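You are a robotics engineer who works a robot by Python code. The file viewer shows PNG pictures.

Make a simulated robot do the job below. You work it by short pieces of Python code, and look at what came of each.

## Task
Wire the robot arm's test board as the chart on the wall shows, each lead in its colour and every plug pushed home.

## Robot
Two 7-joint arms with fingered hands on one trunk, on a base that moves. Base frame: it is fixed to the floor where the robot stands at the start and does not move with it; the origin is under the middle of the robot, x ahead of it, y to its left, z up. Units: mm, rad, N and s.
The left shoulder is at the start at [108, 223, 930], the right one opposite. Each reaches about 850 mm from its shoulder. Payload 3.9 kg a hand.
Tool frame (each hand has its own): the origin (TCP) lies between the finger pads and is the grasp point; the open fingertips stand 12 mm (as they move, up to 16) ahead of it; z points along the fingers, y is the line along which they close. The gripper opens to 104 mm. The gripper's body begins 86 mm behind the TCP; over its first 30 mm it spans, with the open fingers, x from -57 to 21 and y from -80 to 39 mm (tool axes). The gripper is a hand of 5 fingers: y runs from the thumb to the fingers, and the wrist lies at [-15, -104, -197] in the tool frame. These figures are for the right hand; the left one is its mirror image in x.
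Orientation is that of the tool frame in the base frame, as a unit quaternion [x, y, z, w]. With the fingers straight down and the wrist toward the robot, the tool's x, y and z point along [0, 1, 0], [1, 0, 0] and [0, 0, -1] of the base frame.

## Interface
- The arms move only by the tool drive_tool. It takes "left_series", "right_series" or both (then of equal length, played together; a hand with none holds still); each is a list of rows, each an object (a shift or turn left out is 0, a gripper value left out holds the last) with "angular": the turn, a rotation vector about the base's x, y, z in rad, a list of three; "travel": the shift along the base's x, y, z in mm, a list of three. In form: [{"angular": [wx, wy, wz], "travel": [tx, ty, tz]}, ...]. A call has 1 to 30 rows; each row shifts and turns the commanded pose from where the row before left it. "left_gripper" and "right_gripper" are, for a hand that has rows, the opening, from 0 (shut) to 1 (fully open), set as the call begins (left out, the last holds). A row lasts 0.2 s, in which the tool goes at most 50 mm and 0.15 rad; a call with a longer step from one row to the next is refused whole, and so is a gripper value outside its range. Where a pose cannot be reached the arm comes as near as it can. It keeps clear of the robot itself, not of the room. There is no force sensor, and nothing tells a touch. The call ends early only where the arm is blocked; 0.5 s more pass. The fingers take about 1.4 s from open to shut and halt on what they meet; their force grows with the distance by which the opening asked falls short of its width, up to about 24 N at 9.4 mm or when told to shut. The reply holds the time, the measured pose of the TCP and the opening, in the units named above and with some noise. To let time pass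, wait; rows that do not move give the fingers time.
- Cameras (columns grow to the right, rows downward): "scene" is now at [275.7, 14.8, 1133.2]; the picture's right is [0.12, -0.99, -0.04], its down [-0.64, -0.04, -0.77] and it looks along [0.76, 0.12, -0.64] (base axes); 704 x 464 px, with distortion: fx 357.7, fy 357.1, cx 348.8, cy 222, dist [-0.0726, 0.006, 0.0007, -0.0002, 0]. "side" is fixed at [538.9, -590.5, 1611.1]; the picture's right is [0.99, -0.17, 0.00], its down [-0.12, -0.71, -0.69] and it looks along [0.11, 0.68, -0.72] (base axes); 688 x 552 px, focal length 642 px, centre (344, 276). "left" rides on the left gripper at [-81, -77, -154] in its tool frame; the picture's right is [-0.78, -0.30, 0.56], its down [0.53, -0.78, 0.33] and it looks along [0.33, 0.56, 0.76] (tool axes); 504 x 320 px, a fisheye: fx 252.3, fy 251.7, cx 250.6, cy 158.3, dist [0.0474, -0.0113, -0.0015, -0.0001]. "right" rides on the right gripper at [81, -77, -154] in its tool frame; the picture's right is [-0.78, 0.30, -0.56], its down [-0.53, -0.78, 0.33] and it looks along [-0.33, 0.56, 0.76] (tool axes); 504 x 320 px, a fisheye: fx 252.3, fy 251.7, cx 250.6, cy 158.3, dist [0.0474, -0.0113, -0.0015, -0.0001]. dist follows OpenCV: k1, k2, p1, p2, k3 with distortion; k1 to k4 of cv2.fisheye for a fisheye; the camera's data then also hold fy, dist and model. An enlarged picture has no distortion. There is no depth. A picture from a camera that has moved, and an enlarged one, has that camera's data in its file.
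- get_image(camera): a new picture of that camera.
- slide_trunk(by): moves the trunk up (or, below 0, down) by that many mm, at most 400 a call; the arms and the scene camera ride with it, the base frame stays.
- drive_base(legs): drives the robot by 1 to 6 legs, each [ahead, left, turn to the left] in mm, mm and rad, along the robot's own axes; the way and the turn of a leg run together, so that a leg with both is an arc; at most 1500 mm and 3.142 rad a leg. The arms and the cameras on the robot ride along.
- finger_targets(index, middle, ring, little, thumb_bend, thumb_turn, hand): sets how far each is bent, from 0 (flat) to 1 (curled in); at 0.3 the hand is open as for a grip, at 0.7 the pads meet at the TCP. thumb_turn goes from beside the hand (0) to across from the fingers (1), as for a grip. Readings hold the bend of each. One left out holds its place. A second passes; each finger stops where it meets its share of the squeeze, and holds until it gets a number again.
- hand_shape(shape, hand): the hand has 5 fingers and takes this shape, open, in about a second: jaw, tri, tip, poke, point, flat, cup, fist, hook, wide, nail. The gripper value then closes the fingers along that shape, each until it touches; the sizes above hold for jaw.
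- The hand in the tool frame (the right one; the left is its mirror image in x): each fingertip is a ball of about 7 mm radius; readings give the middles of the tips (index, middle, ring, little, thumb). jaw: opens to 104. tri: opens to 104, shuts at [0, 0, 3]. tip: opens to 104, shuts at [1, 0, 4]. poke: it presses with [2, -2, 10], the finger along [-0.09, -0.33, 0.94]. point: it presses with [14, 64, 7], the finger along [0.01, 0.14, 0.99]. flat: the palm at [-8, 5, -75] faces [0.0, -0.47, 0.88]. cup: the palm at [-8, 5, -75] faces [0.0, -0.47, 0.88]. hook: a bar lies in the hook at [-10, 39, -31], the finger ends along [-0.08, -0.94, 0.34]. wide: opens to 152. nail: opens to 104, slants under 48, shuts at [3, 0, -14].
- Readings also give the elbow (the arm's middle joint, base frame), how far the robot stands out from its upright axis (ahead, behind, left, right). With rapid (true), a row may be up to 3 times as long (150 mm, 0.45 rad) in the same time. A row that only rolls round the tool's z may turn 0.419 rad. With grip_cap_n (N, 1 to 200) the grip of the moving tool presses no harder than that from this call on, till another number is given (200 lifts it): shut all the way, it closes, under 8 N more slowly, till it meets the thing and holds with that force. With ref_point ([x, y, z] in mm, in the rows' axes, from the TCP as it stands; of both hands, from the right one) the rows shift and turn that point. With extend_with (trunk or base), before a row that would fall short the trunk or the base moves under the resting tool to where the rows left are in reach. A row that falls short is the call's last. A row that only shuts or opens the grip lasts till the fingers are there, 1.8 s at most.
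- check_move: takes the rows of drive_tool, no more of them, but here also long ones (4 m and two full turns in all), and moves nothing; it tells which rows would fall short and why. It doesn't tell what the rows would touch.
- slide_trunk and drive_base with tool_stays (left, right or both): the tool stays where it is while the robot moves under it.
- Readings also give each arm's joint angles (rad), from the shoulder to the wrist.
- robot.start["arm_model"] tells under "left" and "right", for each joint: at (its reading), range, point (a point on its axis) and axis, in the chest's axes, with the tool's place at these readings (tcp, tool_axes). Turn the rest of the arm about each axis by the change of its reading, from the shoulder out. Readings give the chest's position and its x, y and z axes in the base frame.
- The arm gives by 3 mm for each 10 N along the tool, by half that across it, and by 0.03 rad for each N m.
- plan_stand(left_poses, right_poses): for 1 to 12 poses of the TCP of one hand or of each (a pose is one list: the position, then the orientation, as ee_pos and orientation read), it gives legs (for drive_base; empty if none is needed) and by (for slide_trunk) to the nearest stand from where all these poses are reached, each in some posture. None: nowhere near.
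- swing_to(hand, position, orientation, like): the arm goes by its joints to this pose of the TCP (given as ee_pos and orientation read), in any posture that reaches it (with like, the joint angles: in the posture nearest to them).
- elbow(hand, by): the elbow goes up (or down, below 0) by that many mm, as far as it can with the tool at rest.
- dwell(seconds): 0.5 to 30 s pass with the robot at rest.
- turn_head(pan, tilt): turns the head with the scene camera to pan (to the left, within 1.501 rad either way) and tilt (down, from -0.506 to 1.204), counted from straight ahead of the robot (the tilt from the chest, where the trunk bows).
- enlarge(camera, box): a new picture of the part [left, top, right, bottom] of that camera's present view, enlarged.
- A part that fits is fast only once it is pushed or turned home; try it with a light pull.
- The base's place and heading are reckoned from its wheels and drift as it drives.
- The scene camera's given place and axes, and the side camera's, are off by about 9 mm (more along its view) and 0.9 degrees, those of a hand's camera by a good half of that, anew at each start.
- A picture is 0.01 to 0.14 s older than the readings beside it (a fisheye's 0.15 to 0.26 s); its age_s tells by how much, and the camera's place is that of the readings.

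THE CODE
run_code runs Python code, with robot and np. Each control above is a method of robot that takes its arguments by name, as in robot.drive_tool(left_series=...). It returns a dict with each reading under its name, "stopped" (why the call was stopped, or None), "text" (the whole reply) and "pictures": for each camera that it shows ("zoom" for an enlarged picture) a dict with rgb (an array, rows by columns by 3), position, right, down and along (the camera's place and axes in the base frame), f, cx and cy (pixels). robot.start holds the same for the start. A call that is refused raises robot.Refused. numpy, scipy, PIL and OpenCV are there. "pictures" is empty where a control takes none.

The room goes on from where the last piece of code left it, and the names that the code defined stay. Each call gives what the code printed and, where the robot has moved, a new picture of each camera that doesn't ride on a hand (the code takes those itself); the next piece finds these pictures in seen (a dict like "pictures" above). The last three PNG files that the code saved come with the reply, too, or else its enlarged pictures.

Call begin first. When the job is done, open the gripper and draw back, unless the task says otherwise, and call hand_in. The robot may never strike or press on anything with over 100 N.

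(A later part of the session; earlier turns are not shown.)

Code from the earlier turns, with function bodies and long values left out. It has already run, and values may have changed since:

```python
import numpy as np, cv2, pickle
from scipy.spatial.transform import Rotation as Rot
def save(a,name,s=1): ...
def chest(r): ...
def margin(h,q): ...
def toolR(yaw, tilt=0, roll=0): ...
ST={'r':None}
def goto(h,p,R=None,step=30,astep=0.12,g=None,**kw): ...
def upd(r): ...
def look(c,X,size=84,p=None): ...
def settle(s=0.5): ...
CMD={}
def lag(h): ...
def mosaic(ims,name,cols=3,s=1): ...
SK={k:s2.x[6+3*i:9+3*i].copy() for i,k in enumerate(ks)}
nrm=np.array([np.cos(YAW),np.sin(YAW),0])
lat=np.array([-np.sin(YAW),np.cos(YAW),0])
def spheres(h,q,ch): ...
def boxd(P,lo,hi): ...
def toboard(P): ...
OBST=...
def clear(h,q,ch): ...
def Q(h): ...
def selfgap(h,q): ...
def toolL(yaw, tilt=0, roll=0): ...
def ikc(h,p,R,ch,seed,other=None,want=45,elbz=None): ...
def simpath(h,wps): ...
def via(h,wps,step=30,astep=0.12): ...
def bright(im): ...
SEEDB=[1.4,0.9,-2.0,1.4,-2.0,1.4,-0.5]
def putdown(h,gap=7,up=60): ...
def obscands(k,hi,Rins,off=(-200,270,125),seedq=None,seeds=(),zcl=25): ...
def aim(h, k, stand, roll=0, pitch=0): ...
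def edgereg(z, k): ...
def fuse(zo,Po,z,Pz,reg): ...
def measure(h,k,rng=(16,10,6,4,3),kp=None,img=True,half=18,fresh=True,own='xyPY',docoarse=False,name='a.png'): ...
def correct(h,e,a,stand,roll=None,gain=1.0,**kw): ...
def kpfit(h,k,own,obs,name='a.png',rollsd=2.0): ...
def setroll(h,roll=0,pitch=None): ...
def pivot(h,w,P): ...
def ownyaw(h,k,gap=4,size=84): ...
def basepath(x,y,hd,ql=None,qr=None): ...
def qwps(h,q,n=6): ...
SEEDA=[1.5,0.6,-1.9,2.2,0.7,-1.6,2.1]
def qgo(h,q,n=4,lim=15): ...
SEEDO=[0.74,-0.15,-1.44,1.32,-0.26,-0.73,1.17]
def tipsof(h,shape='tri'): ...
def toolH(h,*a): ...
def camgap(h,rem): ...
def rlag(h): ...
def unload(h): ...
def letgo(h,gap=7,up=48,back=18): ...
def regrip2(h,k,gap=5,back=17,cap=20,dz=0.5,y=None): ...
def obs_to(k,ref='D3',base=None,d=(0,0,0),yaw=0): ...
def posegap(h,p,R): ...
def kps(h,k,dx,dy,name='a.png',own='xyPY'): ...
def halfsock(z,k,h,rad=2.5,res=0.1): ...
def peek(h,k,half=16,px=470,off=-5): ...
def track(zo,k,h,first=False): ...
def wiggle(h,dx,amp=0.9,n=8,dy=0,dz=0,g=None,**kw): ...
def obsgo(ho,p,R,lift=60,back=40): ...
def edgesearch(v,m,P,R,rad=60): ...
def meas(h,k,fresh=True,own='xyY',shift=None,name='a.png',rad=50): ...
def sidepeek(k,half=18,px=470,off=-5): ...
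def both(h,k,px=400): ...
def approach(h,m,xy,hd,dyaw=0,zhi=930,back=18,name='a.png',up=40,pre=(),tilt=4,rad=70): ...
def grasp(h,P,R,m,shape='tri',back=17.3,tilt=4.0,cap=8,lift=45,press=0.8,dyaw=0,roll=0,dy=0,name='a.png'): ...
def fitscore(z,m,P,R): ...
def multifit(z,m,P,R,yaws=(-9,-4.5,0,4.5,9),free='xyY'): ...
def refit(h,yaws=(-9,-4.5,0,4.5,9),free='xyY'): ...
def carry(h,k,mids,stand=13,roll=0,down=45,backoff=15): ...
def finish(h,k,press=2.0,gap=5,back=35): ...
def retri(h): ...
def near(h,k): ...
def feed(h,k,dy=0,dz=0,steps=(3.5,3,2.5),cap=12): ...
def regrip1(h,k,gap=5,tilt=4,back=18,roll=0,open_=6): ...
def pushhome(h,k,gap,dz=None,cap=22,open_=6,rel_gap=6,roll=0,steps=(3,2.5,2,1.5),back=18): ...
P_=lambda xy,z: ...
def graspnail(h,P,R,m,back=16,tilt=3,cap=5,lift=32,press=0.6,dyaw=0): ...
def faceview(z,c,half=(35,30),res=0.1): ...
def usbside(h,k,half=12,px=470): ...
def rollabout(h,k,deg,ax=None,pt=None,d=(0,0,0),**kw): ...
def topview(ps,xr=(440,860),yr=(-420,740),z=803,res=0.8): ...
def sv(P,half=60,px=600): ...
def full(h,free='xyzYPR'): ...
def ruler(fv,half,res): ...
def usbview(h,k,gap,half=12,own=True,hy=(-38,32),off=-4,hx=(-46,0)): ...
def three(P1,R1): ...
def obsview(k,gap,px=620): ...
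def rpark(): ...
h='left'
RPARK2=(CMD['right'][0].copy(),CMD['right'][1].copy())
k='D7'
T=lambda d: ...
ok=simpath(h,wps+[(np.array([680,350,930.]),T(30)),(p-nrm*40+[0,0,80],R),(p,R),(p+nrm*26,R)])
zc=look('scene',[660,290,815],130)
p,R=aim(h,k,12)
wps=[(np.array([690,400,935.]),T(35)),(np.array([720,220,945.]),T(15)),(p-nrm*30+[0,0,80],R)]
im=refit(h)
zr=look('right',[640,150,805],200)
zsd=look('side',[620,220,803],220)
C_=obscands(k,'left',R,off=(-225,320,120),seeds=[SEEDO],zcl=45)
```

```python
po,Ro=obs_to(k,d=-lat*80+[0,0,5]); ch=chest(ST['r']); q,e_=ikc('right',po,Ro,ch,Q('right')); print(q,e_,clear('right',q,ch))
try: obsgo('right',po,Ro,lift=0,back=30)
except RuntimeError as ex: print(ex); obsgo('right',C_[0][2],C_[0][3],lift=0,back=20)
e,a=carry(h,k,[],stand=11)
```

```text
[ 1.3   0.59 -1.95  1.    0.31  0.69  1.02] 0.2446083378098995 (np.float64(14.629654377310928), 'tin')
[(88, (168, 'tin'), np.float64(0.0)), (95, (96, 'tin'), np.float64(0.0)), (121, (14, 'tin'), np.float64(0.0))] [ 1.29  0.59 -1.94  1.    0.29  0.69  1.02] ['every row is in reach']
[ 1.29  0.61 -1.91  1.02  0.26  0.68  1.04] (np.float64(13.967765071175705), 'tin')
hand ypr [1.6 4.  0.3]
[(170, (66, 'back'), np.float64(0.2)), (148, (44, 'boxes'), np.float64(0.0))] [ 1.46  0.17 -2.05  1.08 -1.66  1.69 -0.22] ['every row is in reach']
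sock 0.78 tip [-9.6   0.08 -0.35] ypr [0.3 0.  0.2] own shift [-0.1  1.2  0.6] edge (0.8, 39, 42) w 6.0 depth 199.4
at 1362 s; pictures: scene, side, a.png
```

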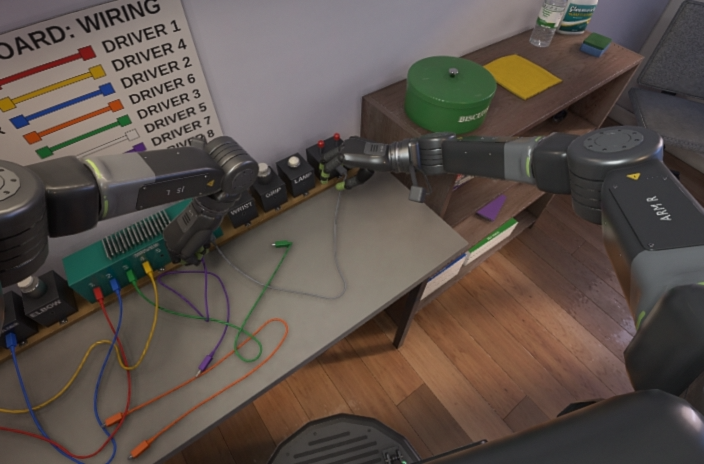

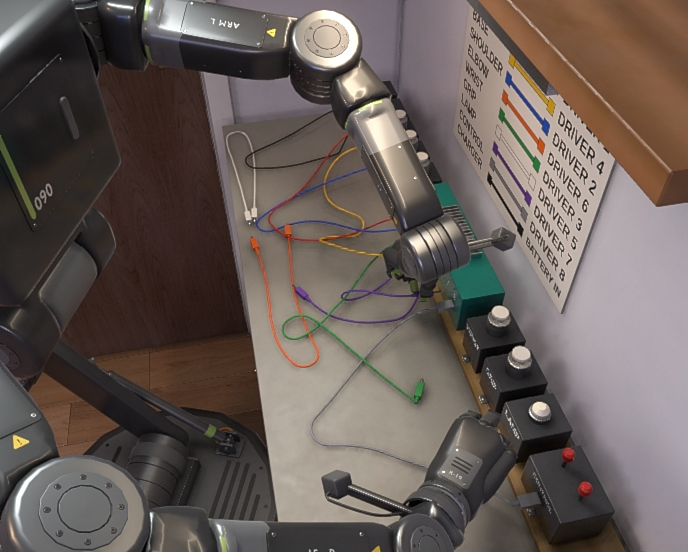

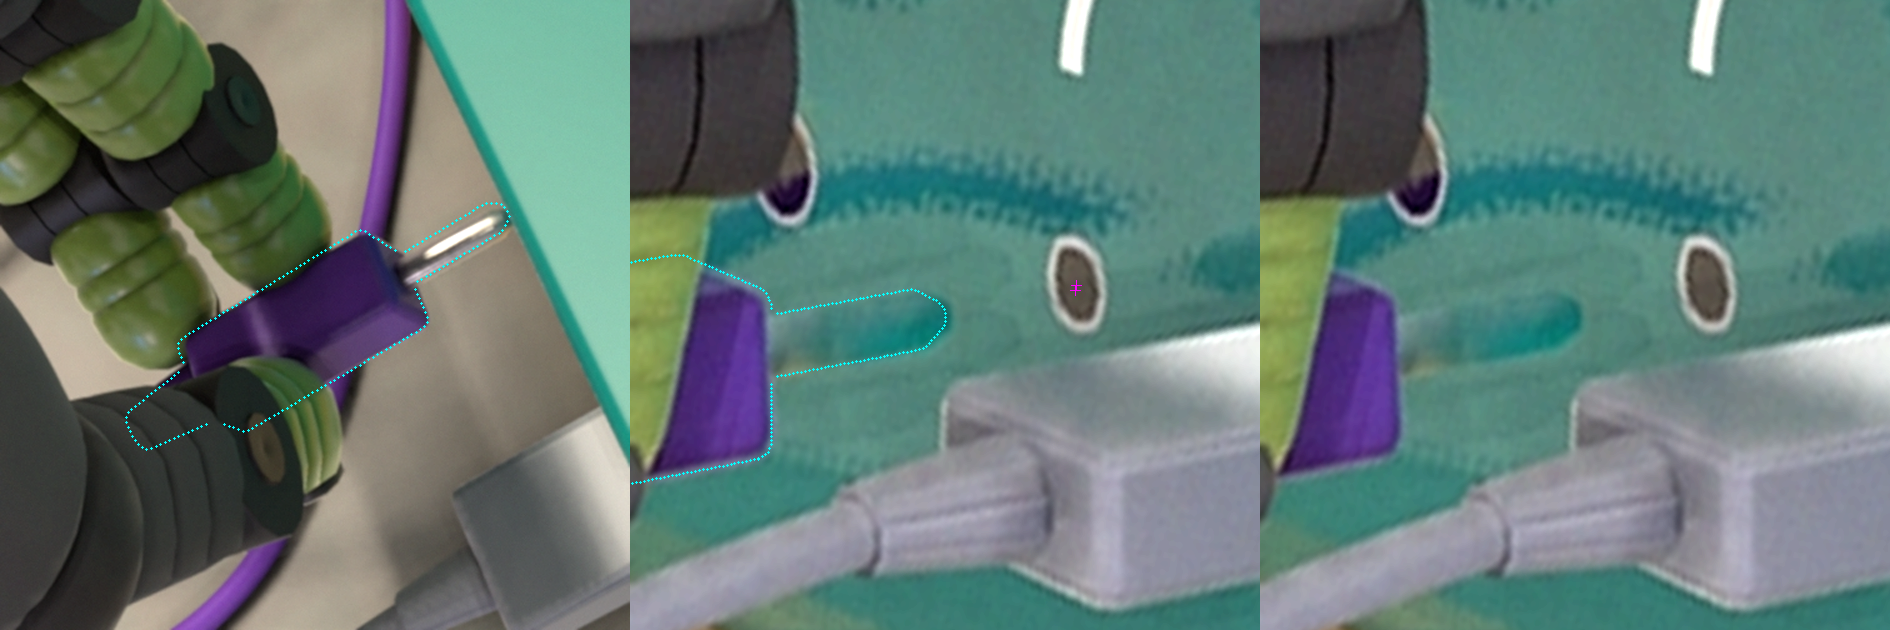

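```python
correct(h,e,a*0,2.3); near(h,k)
```

```text
lag [-0.3 -0.   0.2] w 6.0 s 0.74
at 1364 s; pictures: scene, side, a.png
```

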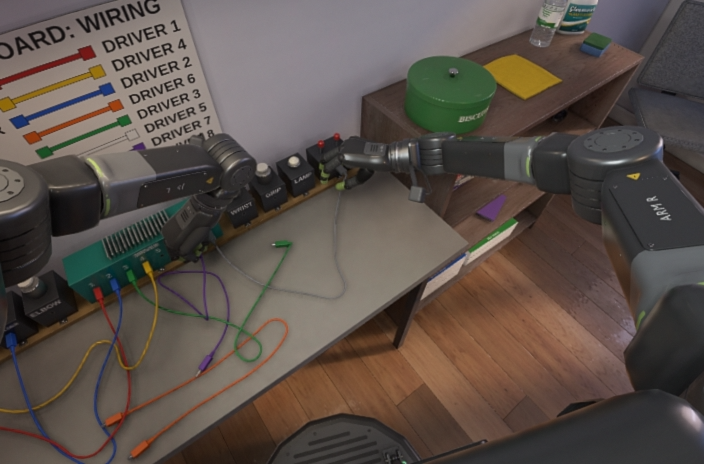

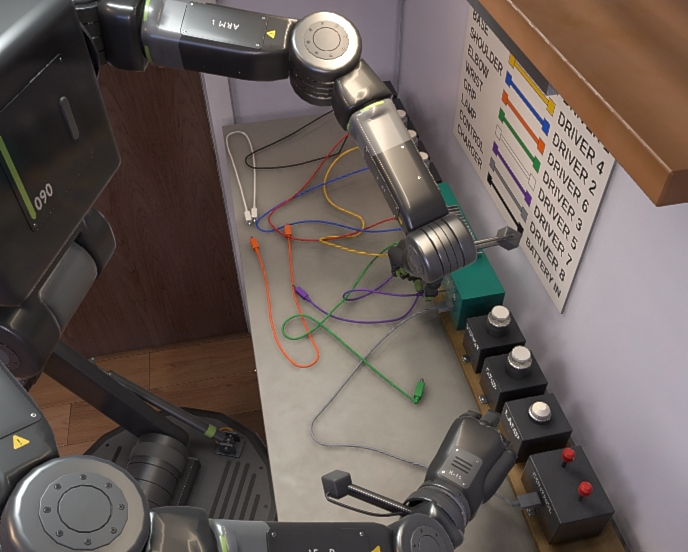

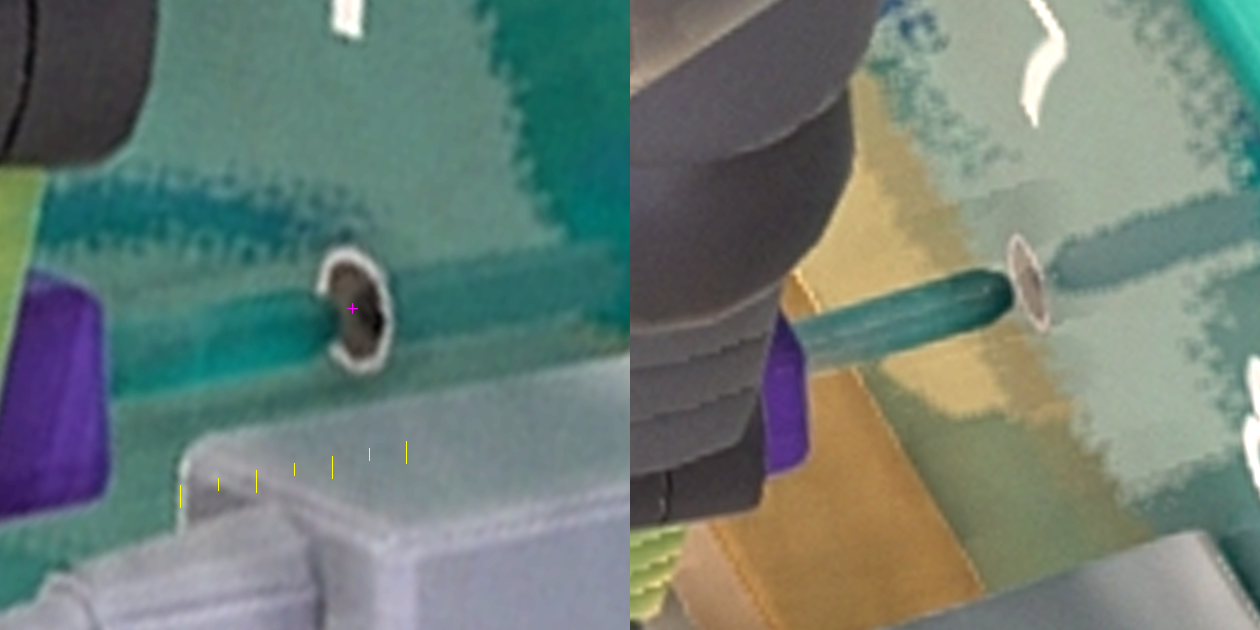

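```python
feed(h,k,0.0,0.2,steps=(3.0,3.0,3,3),cap=10)
```

```text
lag [-0.5  0.4 -0.8] w 6.7 s 0.57
  lag [-0.4 -1.  -0.7] w 7.3 s 0.57
  lag [-0.5 -0.8 -0.5] w 7.2 s 0.53
  lag [-2.5 -0.7 -0.4] w 6.6 s 0.50
at 1372 s; pictures: scene, side, a.png
```

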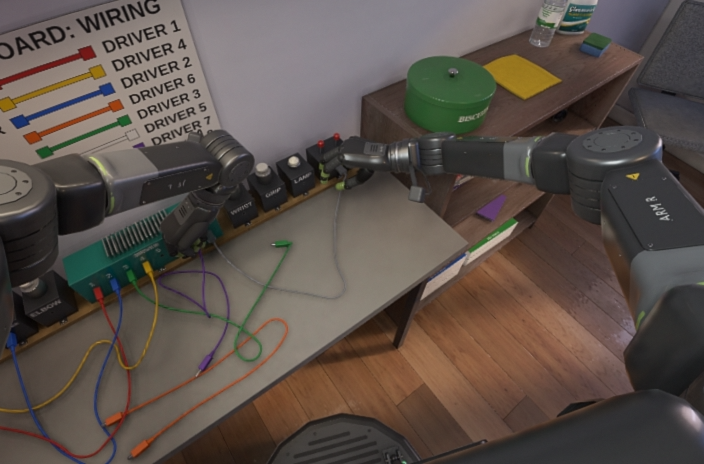

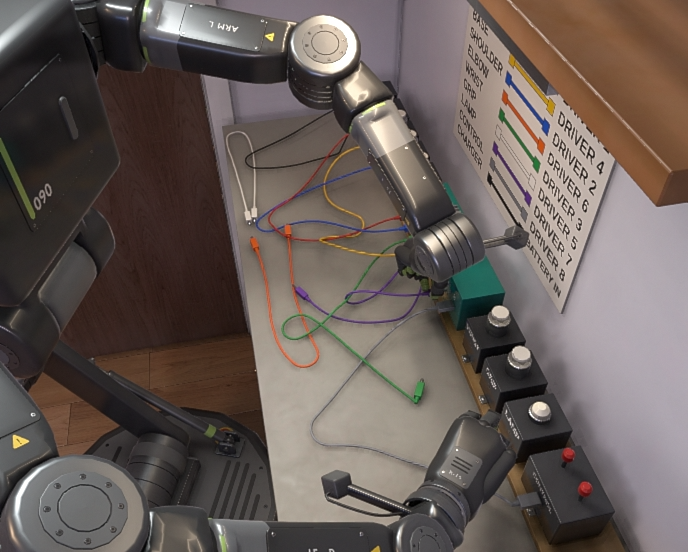

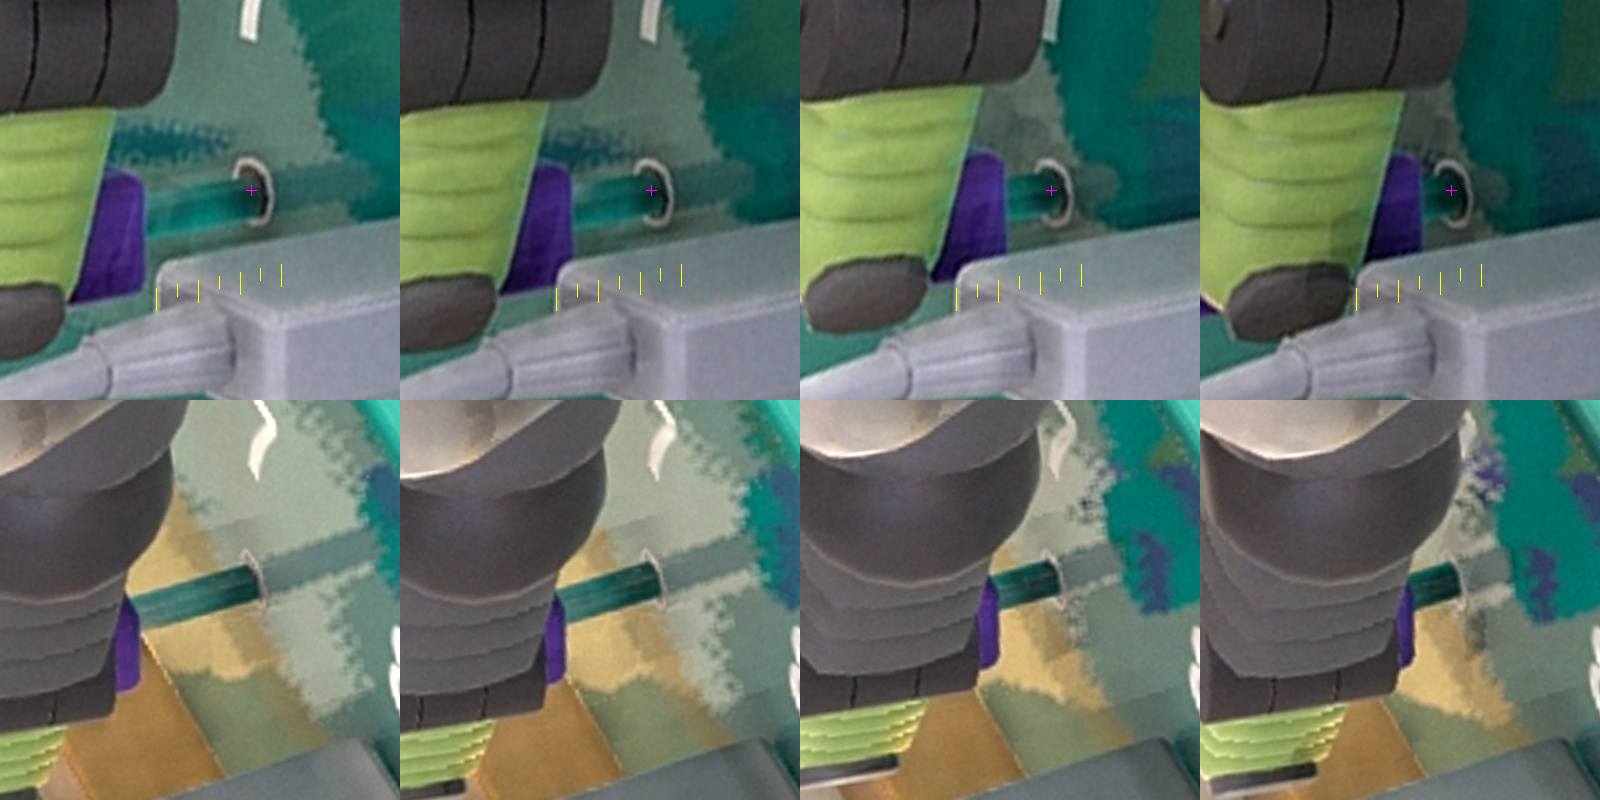

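```python
pushhome(h,k,5.0,open_=4.5,rel_gap=4)
```

```text
multifit 105 [799.42  75.37 845.2 ] [-0.1 -0.   0. ]
plug [-5.3 -1.9  0. ] yaw -1.9 edge (1.2756410256410255, 39, 42)
  lag [-0.8 -0.2 -0.6] w 3.9 s 0.47
  lag [-1.9  0.2 -0.9] w 3.8 s 0.42
  lag [-4.5 -1.2 -1.2] w 3.8 s 0.48
  lag [-5.2 -0.9 -0.9] w 3.8 s 0.55
  lag [-3.5 -1.1 -0.8] w 4.1 s 0.40
at 1396 s; pictures: scene, side, b.png, a.png
```

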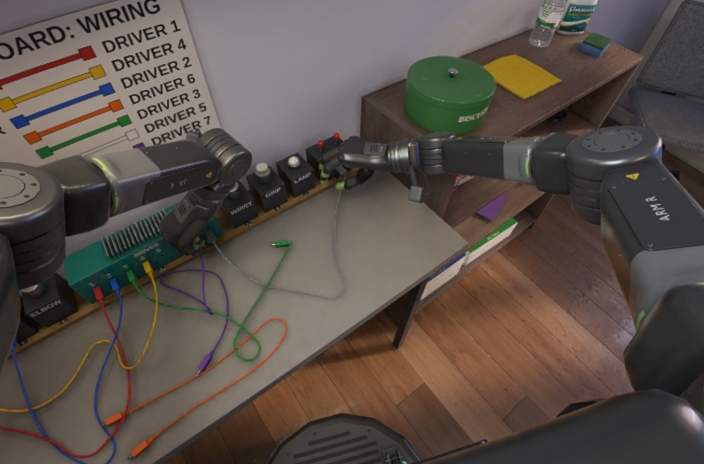

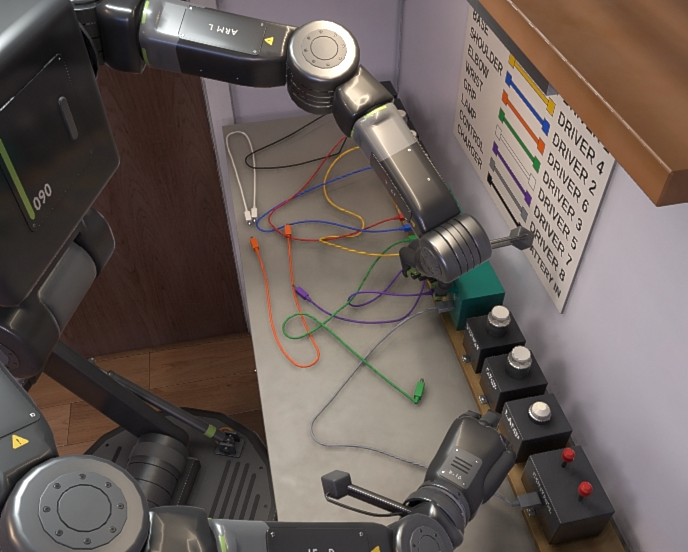

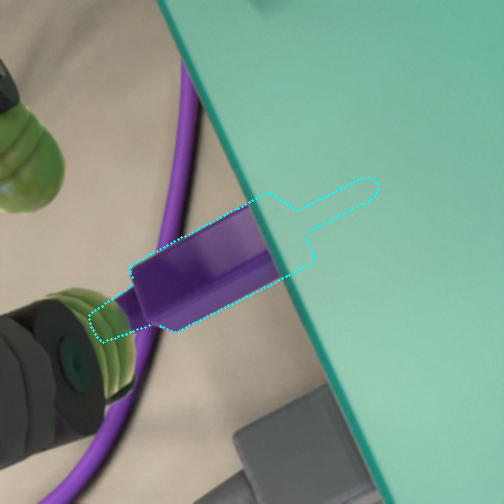

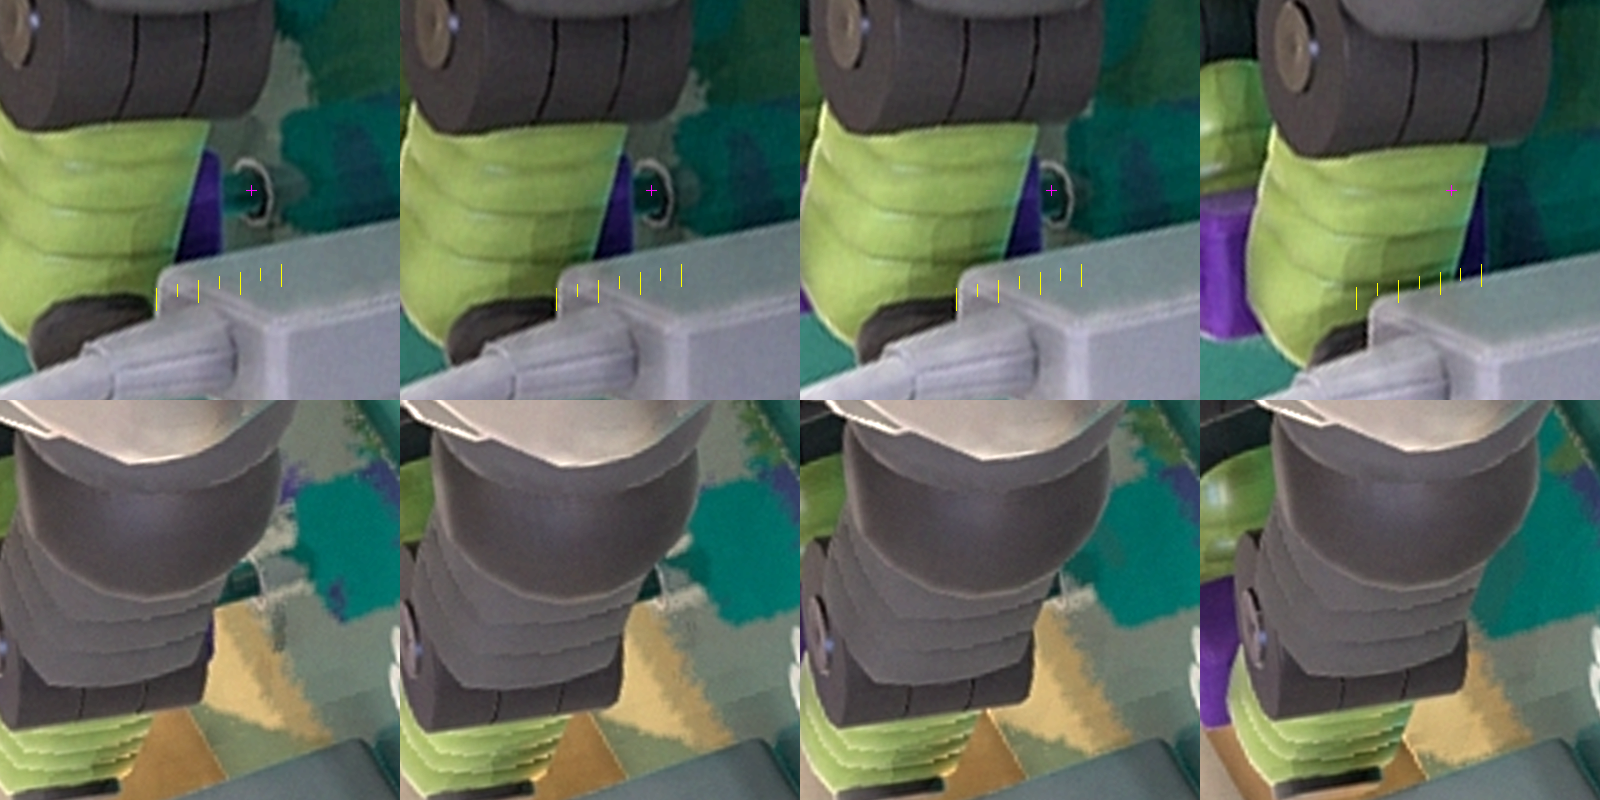

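```python
finish(h,k,press=1.6,gap=4)
```

```text
lag [-4.6  0.  -2.3] w 4.1 s 0.51
  lag [-1.1  1.   0.2] w 4.1 s 0.52
  lag [-0.4 -0.5 -0.4] w 16.0 s 0.43
at 1405 s; pictures: scene, side, a.png
```

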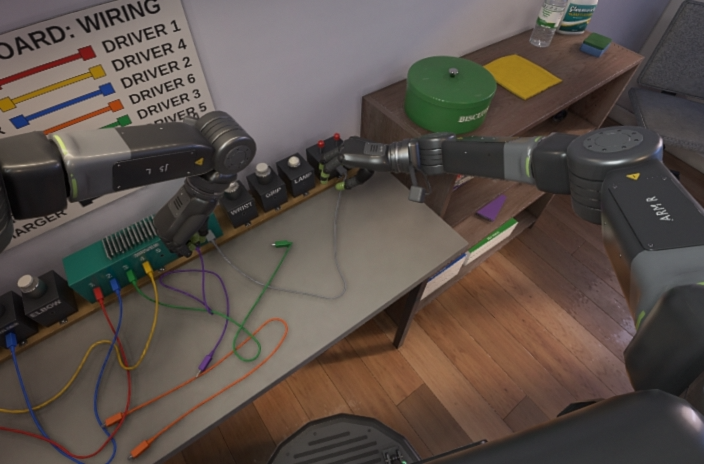

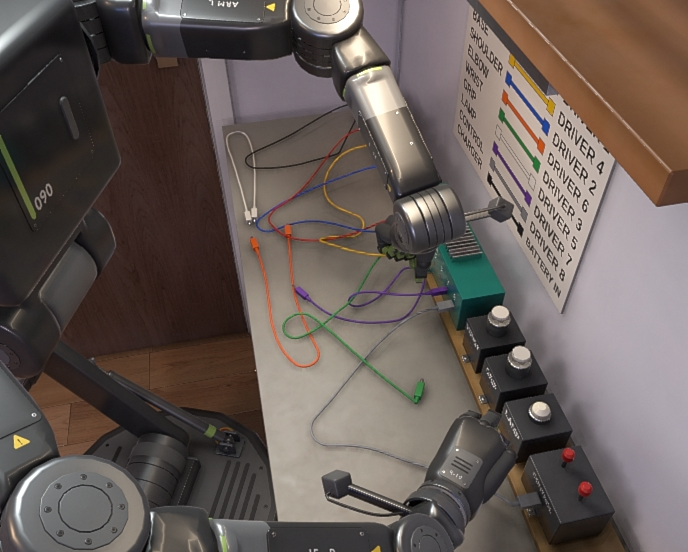

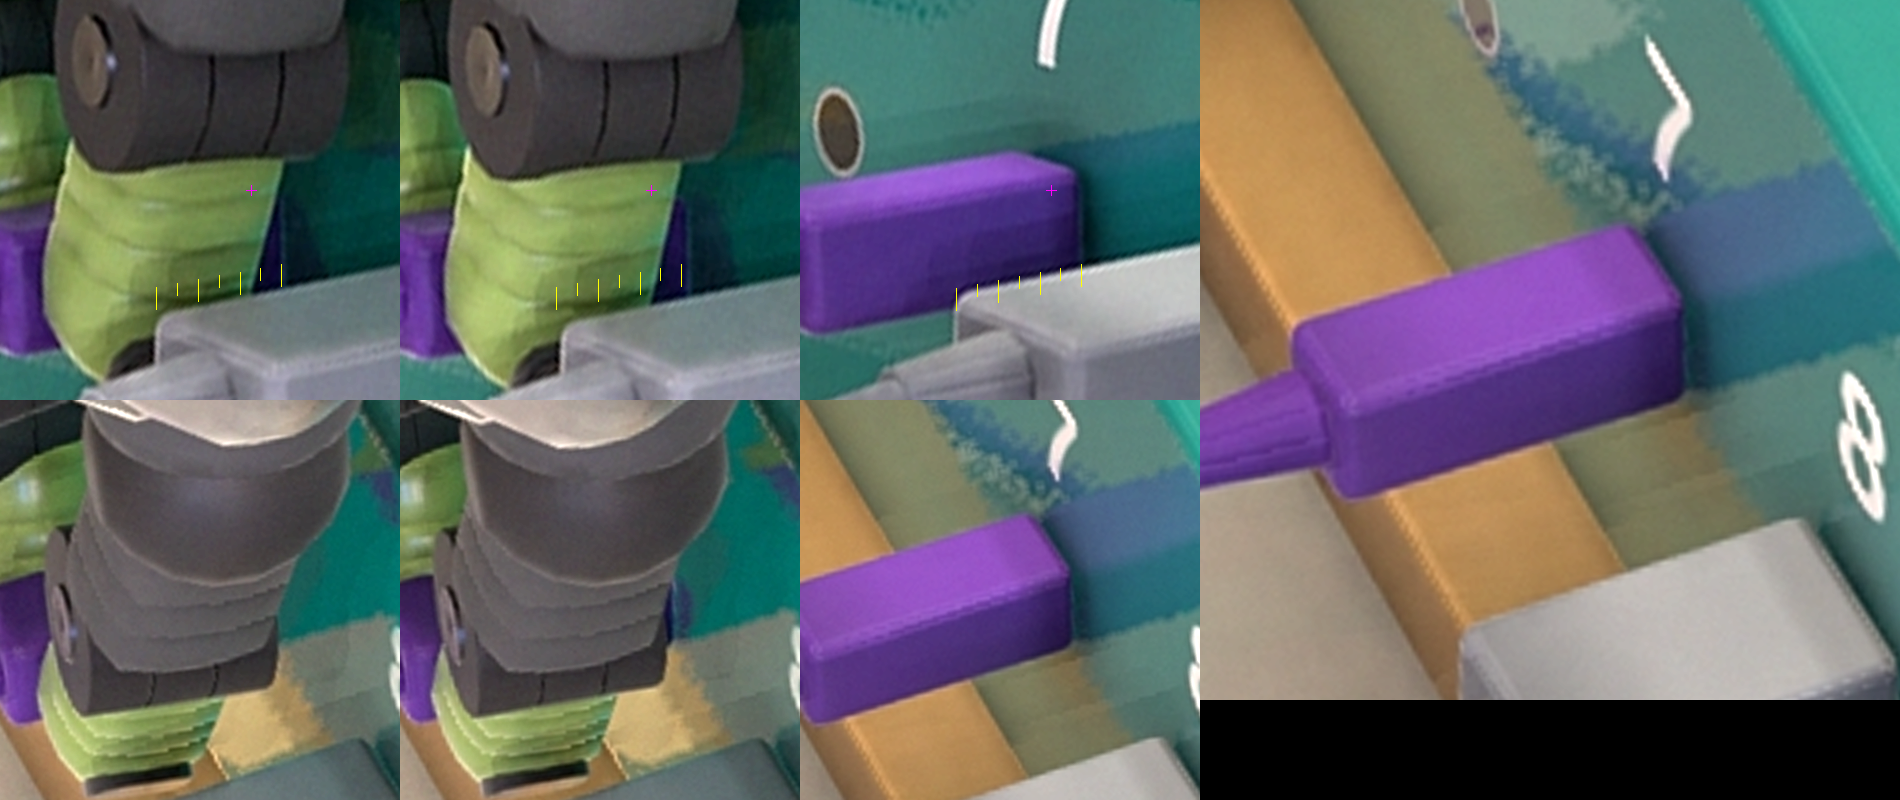

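```python
retri(h)
p0,R0=CMD['right']; wr=[(p0+[-40,20,70],R0),RPARK2]
assert simpath('right',wr); via('right',wr,step=30); settle()
ch=chest(ST['r']); print(ch)
print(SEEDA,SEEDB,SEEDO,OBST)
print([j for j in robot.start['arm_model']['right']['range']])
```

```text
[(134, (20, 'tin'), np.float64(0.0)), (83, (70, 'tin'), np.float64(0.0))] [ 1.65  1.09 -1.95  1.96  0.21  0.13  1.09] ['every row is in reach']
(array([ 205. ,   97.9, 1232.4]), array([[ 0.94,  0.35,  0.01],
       [-0.35,  0.94, -0.  ],
       [-0.01,  0.  ,  1.  ]]))
[1.5, 0.6, -1.9, 2.2, 0.7, -1.6, 2.1] [1.4, 0.9, -2.0, 1.4, -2.0, 1.4, -0.5] [0.74, -0.15, -1.44, 1.32, -0.26, -0.73, 1.17] {'table': ([-322, -420, 760], [110, 725, 800]), 'boxes': ([-2, -340, 790], [110, 720, 888]), 'knobs': ([20, -320, 790], [60, 560, 912]), 'back': ([105, -2000, 0], [500, 2000, 2000]), 'left': ([-2000, 752, 0], [500, 1000, 2000]), 'handle': ([-560, 690, 985], [-390, 800, 1060]), 'cab': ([-215, -1400, 0], [110, -420, 925]), 'shelf': ([-130, -600, 1400], [110, 800, 1460]), 'leg': ([-320, 660, 0], [-270, 720, 770]), 'tin': ([-200, -720, 900], [60, -440, 1030])}
[[-1.15192, 2.96706], [-0.40143, 2.56563], [-2.56563, 2.56563], [0.03491, 2.51327], [-2.86234, 2.86234], [-2.00713, 2.00713], [-3.00197, 3.00197]]
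at 1412 s; pictures: scene, side
```

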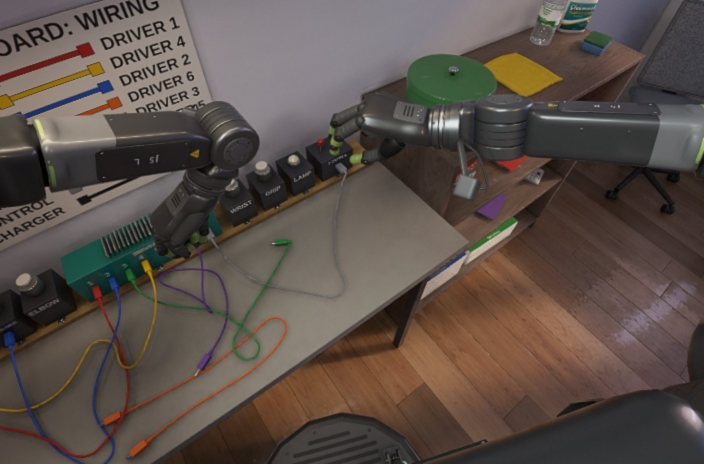

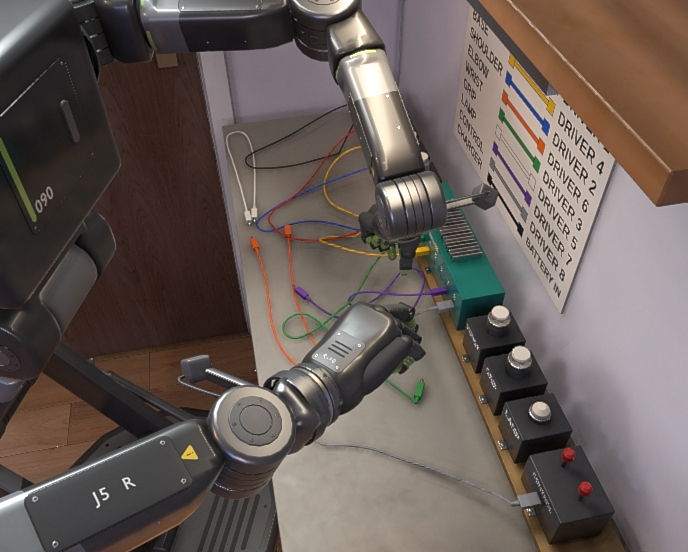

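```python
def chest_at(X,Y,H):
    bx,by,bh=ST['r']['robot x, y, heading']; c,C=chest(ST['r']); Rz=Rot.from_euler('z',H-bh).as_matrix(); return (Rz@(c-[bx,by,0])+[X,Y,0],Rz@C)
def tryp(hh,xy,hd,seed,ch,z=812):
    q,e=ikc(hh,np.array([xy[0],xy[1],z]),toolH(hh,np.radians(hd),np.radians(4)),ch,seed)
    P,r=spheres(hh,q,ch); B=toboard(P); keep=np.r_[0:10,15]; cl=min((round(float((boxd(B[keep],*v)-r[keep]).min())),k_) for k_,v in OBST.items())
    return 'e%3.0f m%5.2f self%4.0f %s %s'%(e,margin(hh,q).min(),selfgap(hh,q),cl,q)
print('LEFT park from L')
ch=chest(ST['r'])
for xy,hd in [((540,-20),20),((540,-20),60),((520,-60),60),((690,-130),20),((690,-130),70),((720,-82),62),((660,-90),70),((590,135),118)]: print(xy,hd,tryp('left',xy,hd,SEEDB,ch))
for st in [(230,138,0.19),(227,160,0.353),(227,200,0.3)]:
    ch=chest_at(*st); print('RIGHT',st)
    for nm,xy,hd,z in [('white',(498,382),-87,812),('D5',SK['D5'][:2]-[20,0],-3,849),('D5far',SK['D5'][:2]-[70,0],-3,920),('GR',SK['GR'][:2]-[20,0],-3,849),('LA',SK['LA'][:2]-[20,0],-3,849),('green',(720,-82),62,812),('p20',(540,-20),20,812),('p60',(540,-20),60,812)]:
        print(' ',nm,'B',tryp('right',xy,hd,SEEDB,ch,z)); print(' ',nm,'A',tryp('right',xy,hd,SEEDA,ch,z))
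```

```text
LEFT park from L
(540, -20) 20 e  0 m 0.29 self 158 (64, 'table') [ 1.36 -0.11 -2.05  1.27 -1.36  1.66  0.55]
(540, -20) 60 e  0 m 0.42 self 171 (64, 'table') [ 1.34  0.02 -1.98  1.21 -1.13  1.5   0.97]
(520, -60) 60 e  0 m 0.30 self 154 (64, 'table') [ 1.31 -0.11 -1.96  1.09 -1.13  1.53  0.99]
(690, -130) 20 e 51 m 0.01 self 114 (78, 'table') [ 1.19 -0.39 -1.57  0.33 -1.97  1.82 -0.09]
(690, -130) 70 e 60 m 0.03 self 120 (82, 'table') [ 1.22 -0.37 -1.4   0.13 -1.66  1.75  0.53]
(720, -82) 62 e 52 m 0.09 self 128 (70, 'boxes') [ 1.23 -0.32 -1.53  0.13 -1.62  1.79  0.34]
(660, -90) 70 e 23 m 0.04 self 119 (71, 'table') [ 1.2  -0.36 -1.56  0.13 -1.5   1.79  0.53]
(590, 135) 118 e  0 m 0.66 self 186 (64, 'table') [ 1.3   0.76 -1.9   1.64 -1.1   1.09  1.48]
RIGHT (230, 138, 0.19)
  white B e 20 m 0.01 self  99 (69, 'table') [ 1.07 -0.39 -1.57  0.72 -1.44  1.57  1.26]
  white A e262 m 0.01 self 109 (-25, 'table') [ 1.12 -0.39  2.56  0.32 -2.07 -1.59  2.99]
  D5 B e  0 m 0.31 self 163 (20, 'back') [ 1.4  -0.09 -2.03  0.71 -1.71  1.69 -0.45]
  D5 A e  0 m 0.31 self 163 (20, 'back') [ 1.39 -0.09 -2.01  0.71  1.41 -1.7   2.69]
  D5far B e  0 m 0.28 self 182 (70, 'back') [ 1.65  0.02 -2.12  1.17 -1.48  1.72 -0.21]
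  D5far A e  0 m 0.07 self 180 (70, 'back') [ 1.66  0.01 -2.14  1.17  1.68 -1.71  2.93]
  GR B e  0 m 0.44 self 258 (20, 'back') [ 1.49  0.62 -2.05  1.33 -1.92  1.57 -0.48]
  GR A e  0 m 0.35 self 259 (20, 'back') [ 1.46  0.63 -2.    1.33  1.19 -1.59  2.65]
  LA B e  0 m 0.49 self 279 (20, 'back') [ 1.47  0.79 -2.01  1.35 -2.01  1.52 -0.59]
  LA A e  0 m 0.46 self 279 (20, 'back') [ 1.45  0.79 -1.99  1.35  1.12 -1.53  2.54]
  green B e  0 m 0.19 self 214 (64, 'table') [ 1.33  0.96 -2.03  1.91 -2.67  1.2  -1.02]
  green A e  0 m 0.60 self 214 (64, 'table') [ 1.29  0.97 -1.97  1.91  0.46 -1.22  2.09]
  p20 B e  0 m 0.27 self  67 (64, 'table') [ 1.37  0.51 -2.24  2.17 -2.18  1.74  0.19]
  p20 A e 11 m 0.01 self  73 (61, 'table') [ 0.96  0.7  -1.77  2.17  0.68 -2.    2.99]
  p60 B e  0 m 0.06 self  24 (64, 'table') [ 1.27  0.72 -2.29  2.34 -2.8   1.71 -0.45]
  p60 A e  0 m 0.17 self  23 (64, 'table') [ 1.    0.84 -1.98  2.34  0.22 -1.78  2.46]
RIGHT (227, 160, 0.353)
  white B e  0 m 0.22 self 132 (64, 'table') [ 1.16 -0.19 -1.71  0.89 -1.23  1.46  1.34]
  white A e220 m 0.01 self 130 (-8, 'table') [ 1.29 -0.39  2.56  0.68 -1.99 -1.56  2.99]
  D5 B e  0 m 0.36 self 207 (20, 'back') [ 1.49  0.23 -2.1   1.08 -1.64  1.65 -0.26]
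  D5 A e  0 m 0.12 self 207 (20, 'back') [ 1.48  0.23 -2.08  1.08  1.49 -1.66  2.88]
  D5far B e  0 m 0.32 self 215 (70, 'back') [ 1.71  0.29 -2.17  1.43 -1.47  1.68 -0.08]
  D5far A e  9 m 0.01 self 226 (62, 'back') [ 1.42  0.39 -1.69  1.4   1.31 -2.    2.99]
  GR B e  0 m 0.44 self 296 (20, 'back') [ 1.48  0.92 -2.04  1.5  -1.98  1.57 -0.43]
  GR A e  0 m 0.30 self 297 (20, 'back') [ 1.45  0.93 -1.98  1.5   1.14 -1.59  2.7 ]
  LA B e  0 m 0.50 self 315 (20, 'back') [ 1.45  1.08 -2.    1.49 -2.06  1.51 -0.57]
  LA A e  0 m 0.43 self 315 (20, 'back') [ 1.43  1.09 -1.97  1.49  1.07 -1.52  2.57]
  green B e  0 m 0.11 self 220 (64, 'table') [ 1.25  1.24 -1.99  2.01 -2.75  1.18 -0.99]
  green A e  0 m 0.50 self 220 (64, 'table') [ 1.23  1.24 -1.97  2.01  0.39 -1.18  2.15]
  p20 B e  0 m 0.21 self  50 (64, 'table') [ 1.27  0.77 -2.21  2.29 -2.29  1.79  0.23]
  p20 A e 14 m 0.01 self  59 (60, 'table') [ 0.73  0.94 -1.59  2.29  0.57 -2.    2.99]
  p60 B e  0 m 0.01 self  36 (64, 'table') [ 1.38  0.81 -2.55  2.43 -2.85  1.69 -0.2 ]
  p60 A e  0 m 0.08 self  36 (64, 'table') [ 0.68  1.08 -1.74  2.43  0.06 -1.78  2.43]
RIGHT (227, 200, 0.3)
  white B e  0 m 0.30 self 140 (64, 'table') [ 1.16 -0.1  -1.72  1.06 -1.25  1.45  1.38]
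  white A e212 m 0.01 self 130 (-9, 'table') [ 1.28 -0.39  2.56  0.68 -2.05 -1.59  2.99]
  D5 B e  0 m 0.37 self 212 (20, 'back') [ 1.49  0.27 -2.09  1.13 -1.68  1.64 -0.29]
  D5 A e  0 m 0.15 self 213 (20, 'back') [ 1.48  0.28 -2.07  1.13  1.43 -1.65  2.85]
  D5far B e  0 m 0.33 self 221 (70, 'back') [ 1.72  0.34 -2.16  1.49 -1.52  1.68 -0.11]
  D5far A e  0 m 0.01 self 232 (70, 'back') [ 1.42  0.44 -1.7   1.48  1.27 -2.    2.99]
  GR B e  0 m 0.47 self 297 (20, 'back') [ 1.47  0.93 -2.02  1.46 -2.01  1.54 -0.52]
  GR A e  0 m 0.39 self 297 (20, 'back') [ 1.45  0.94 -1.98  1.46  1.11 -1.55  2.61]
  LA B e  0 m 0.54 self 313 (20, 'back') [ 1.44  1.07 -1.98  1.42 -2.08  1.46 -0.66]
  LA A e  0 m 0.53 self 313 (20, 'back') [ 1.43  1.07 -1.97  1.42  1.06 -1.47  2.48]
  green B e  0 m 0.11 self 241 (64, 'table') [ 1.25  1.27 -1.98  1.97 -2.75  1.08 -1.07]
  green A e  0 m 0.55 self 241 (64, 'table') [ 1.24  1.28 -1.97  1.97  0.39 -1.09  2.06]
  p20 B e  0 m 0.20 self  61 (64, 'table') [ 1.24  0.89 -2.2   2.31 -2.41  1.79  0.09]
  p20 A e  0 m 0.01 self  61 (64, 'table') [ 0.7   0.99 -1.57  2.31  0.51 -2.    2.93]
  p60 B e 17 m 0.01 self  57 (67, 'table') [ 1.43  0.9  -2.56  2.42 -2.85  1.61 -0.34]
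  p60 A e  0 m 0.09 self  64 (64, 'table') [ 0.81  1.19 -1.88  2.43  0.04 -1.64  2.42]
at 1412 s; pictures: none, as the robot has not moved
```

```python
R3=(227,160,0.353); ch3=chest_at(*R3); ch=chest(ST['r'])
for xy,hd in [((600,200),15),((600,200),-25),((600,200),45),((715,385),-20),((715,385),10),((590,375),0),((700,120),0),((560,200),0)]:
    print(xy,hd,'R',tryp('right',xy,hd,SEEDB,ch3)); print('           L',tryp('left',xy,hd,SEEDB,ch))
print('left at R3')
for nm,xy,hd,z in [('or1',(505,286),98,812),('or2',(568,308),88,812),('EL',SK['EL'][:2]-[20,0],7,849),('D6',SK['D6'][:2]-[20,0],7,849)]: print(nm,tryp('left',xy,hd,SEEDB,ch3,z))
zr=look('right',[590,140,805],90); save(bright(topview([zr],xr=(520,680),yr=(60,230),res=0.25,z=804)),'b.png')
```

```text
(600, 200) 15 R e  0 m 0.36 self 182 (64, 'table') [ 1.44  0.09 -2.14  1.61 -1.74  1.65  0.16]
           L e  0 m 0.39 self 167 (64, 'table') [ 1.42  0.55 -2.13  1.84 -1.69  1.61  0.45]
(600, 200) -25 R e  0 m 0.39 self 187 (64, 'table') [ 1.41  0.11 -2.09  1.37 -1.37  1.62  0.5 ]
           L e  0 m 0.30 self 112 (64, 'table') [ 1.38  0.58 -2.18  2.07 -2.16  1.7   0.07]
(600, 200) 45 R e  0 m 0.36 self 132 (64, 'table') [ 1.43  0.16 -2.17  1.82 -2.09  1.65 -0.13]
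           L e  0 m 0.46 self 166 (64, 'table') [ 1.39  0.6  -2.06  1.7  -1.44  1.54  0.68]
(715, 385) -20 R e 65 m 0.01 self 116 (81, 'table') [ 1.21 -0.39 -1.57  0.29 -1.98  1.79 -0.14]
           L e  0 m 0.48 self 249 (64, 'table') [ 1.31  1.16 -2.01  1.88 -2.39  1.47 -0.52]
(715, 385) 10 R e 38 m 0.01 self 111 (73, 'table') [ 1.16 -0.39 -1.57  0.39 -2.26  1.73 -0.53]
           L e  0 m 0.44 self 292 (49, 'knobs') [ 1.37  1.03 -2.03  1.69 -2.01  1.57 -0.19]
(590, 375) 0 R e 10 m 0.01 self 100 (66, 'table') [ 1.08 -0.39 -1.57  0.67 -2.14  1.95 -0.09]
           L e  0 m 0.33 self 155 (64, 'table') [ 1.23  1.17 -2.05  2.16 -2.27  1.67  0.03]
(700, 120) 0 R e  0 m 0.39 self 219 (61, 'knobs') [ 1.44  0.34 -2.12  1.45 -1.73  1.62  0.01]
           L e  0 m 0.39 self 214 (64, 'knobs') [ 1.44  0.31 -2.11  1.43 -1.72  1.62  0.  ]
(560, 200) 0 R e  0 m 0.37 self 157 (64, 'table') [ 1.42  0.06 -2.13  1.61 -1.58  1.64  0.41]
           L e  0 m 0.36 self 121 (64, 'table') [ 1.4   0.51 -2.18  2.03 -1.84  1.65  0.46]
left at R3
or1 e  0 m 0.49 self 145 (64, 'table') [ 1.34  0.09 -1.98  1.38 -1.18  1.47  1.03]
or2 e  0 m 0.36 self 165 (64, 'table') [ 1.35 -0.04 -2.02  1.06 -1.18  1.61  0.7 ]
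EL e  8 m 0.01 self 118 (28, 'back') [ 1.23 -0.39 -1.58  0.3  -2.38  1.57 -0.98]
D6 e119 m 0.01 self 113 (90, 'boxes') [ 1.18 -0.39 -1.57  0.84 -2.36  1.72 -0.57]
at 1412 s; pictures: b.png
```

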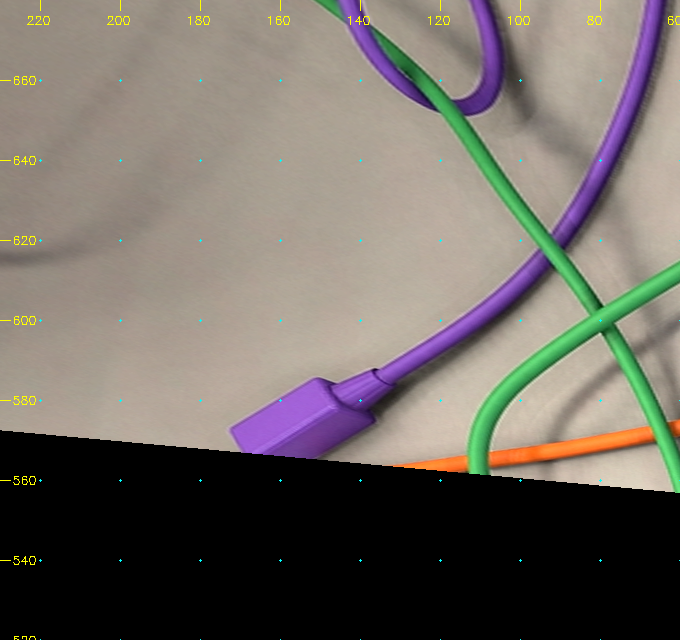

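```python
print(tryp('right',(590,150),60,SEEDB,ch3)); print(tryp('right',(585,152),85,SEEDB,ch3))
def nudge(h,pts,yaw=0,zt=808.8,up=45,step=12):
    R=(toolR if h=='right' else toolL)(yaw,0.0); off=R@np.array(ST['r'][h+'_fingertips'][0])
    P=lambda xy,z:np.array([xy[0],xy[1],z])-off
    if not simpath(h,[(P(pts[0],zt+up),R)]+[(P(xy,zt),R) for xy in pts]+[(P(pts[-1],zt+up),R)]): raise RuntimeError('path')
    goto(h,P(pts[0],zt+up),R); goto(h,P(pts[0],zt+6),R,step=15); goto(h,P(pts[0],zt),R,step=4,free=False); print('lag',lag(h))
    for xy in pts[1:]: goto(h,P(xy,zt),R,step=step,free=False)
    goto(h,P(pts[-1],zt+up),R,step=15)
wps=[(np.array([600,200,920.]),toolL(0.3,0))]
assert simpath(h,wps); via(h,wps,step=35)
upd(robot.hand_shape(shape='poke',hand=h)); settle()
nudge(h,[(580,203),(560,200),(538,196)],yaw=0.3,zt=807.8,up=55,step=8); settle()
z=look(h,[570,165,804],150); save(bright(topview([z],xr=(490,680),yr=(60,280),res=0.25,z=804)),'b.png')
```

```text
e  0 m 0.34 self  86 (64, 'table') [ 1.41  0.35 -2.23  2.07 -2.38  1.66 -0.26]
e  0 m 0.14 self  64 (64, 'table') [ 1.35  0.51 -2.23  2.18 -2.72  1.56 -0.65]
[(102, (91, 'shelf'), np.float64(0.0))] [ 1.63  0.65 -2.02  1.99 -1.45  1.76  0.41] ['every row is in reach']
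[(199, (87, 'shelf'), np.float64(0.0)), (205, (65, 'table'), np.float64(0.0)), (215, (65, 'table'), np.float64(0.0)), (215, (65, 'table'), np.float64(0.0)), (207, (76, 'table'), np.float64(0.0))] [ 1.52  0.54 -2.13  2.07 -1.52  1.6   0.61] ['every row is in reach']
lag [-0.01  1.38 -0.4 ]
at 1423 s; pictures: scene, side, b.png
```

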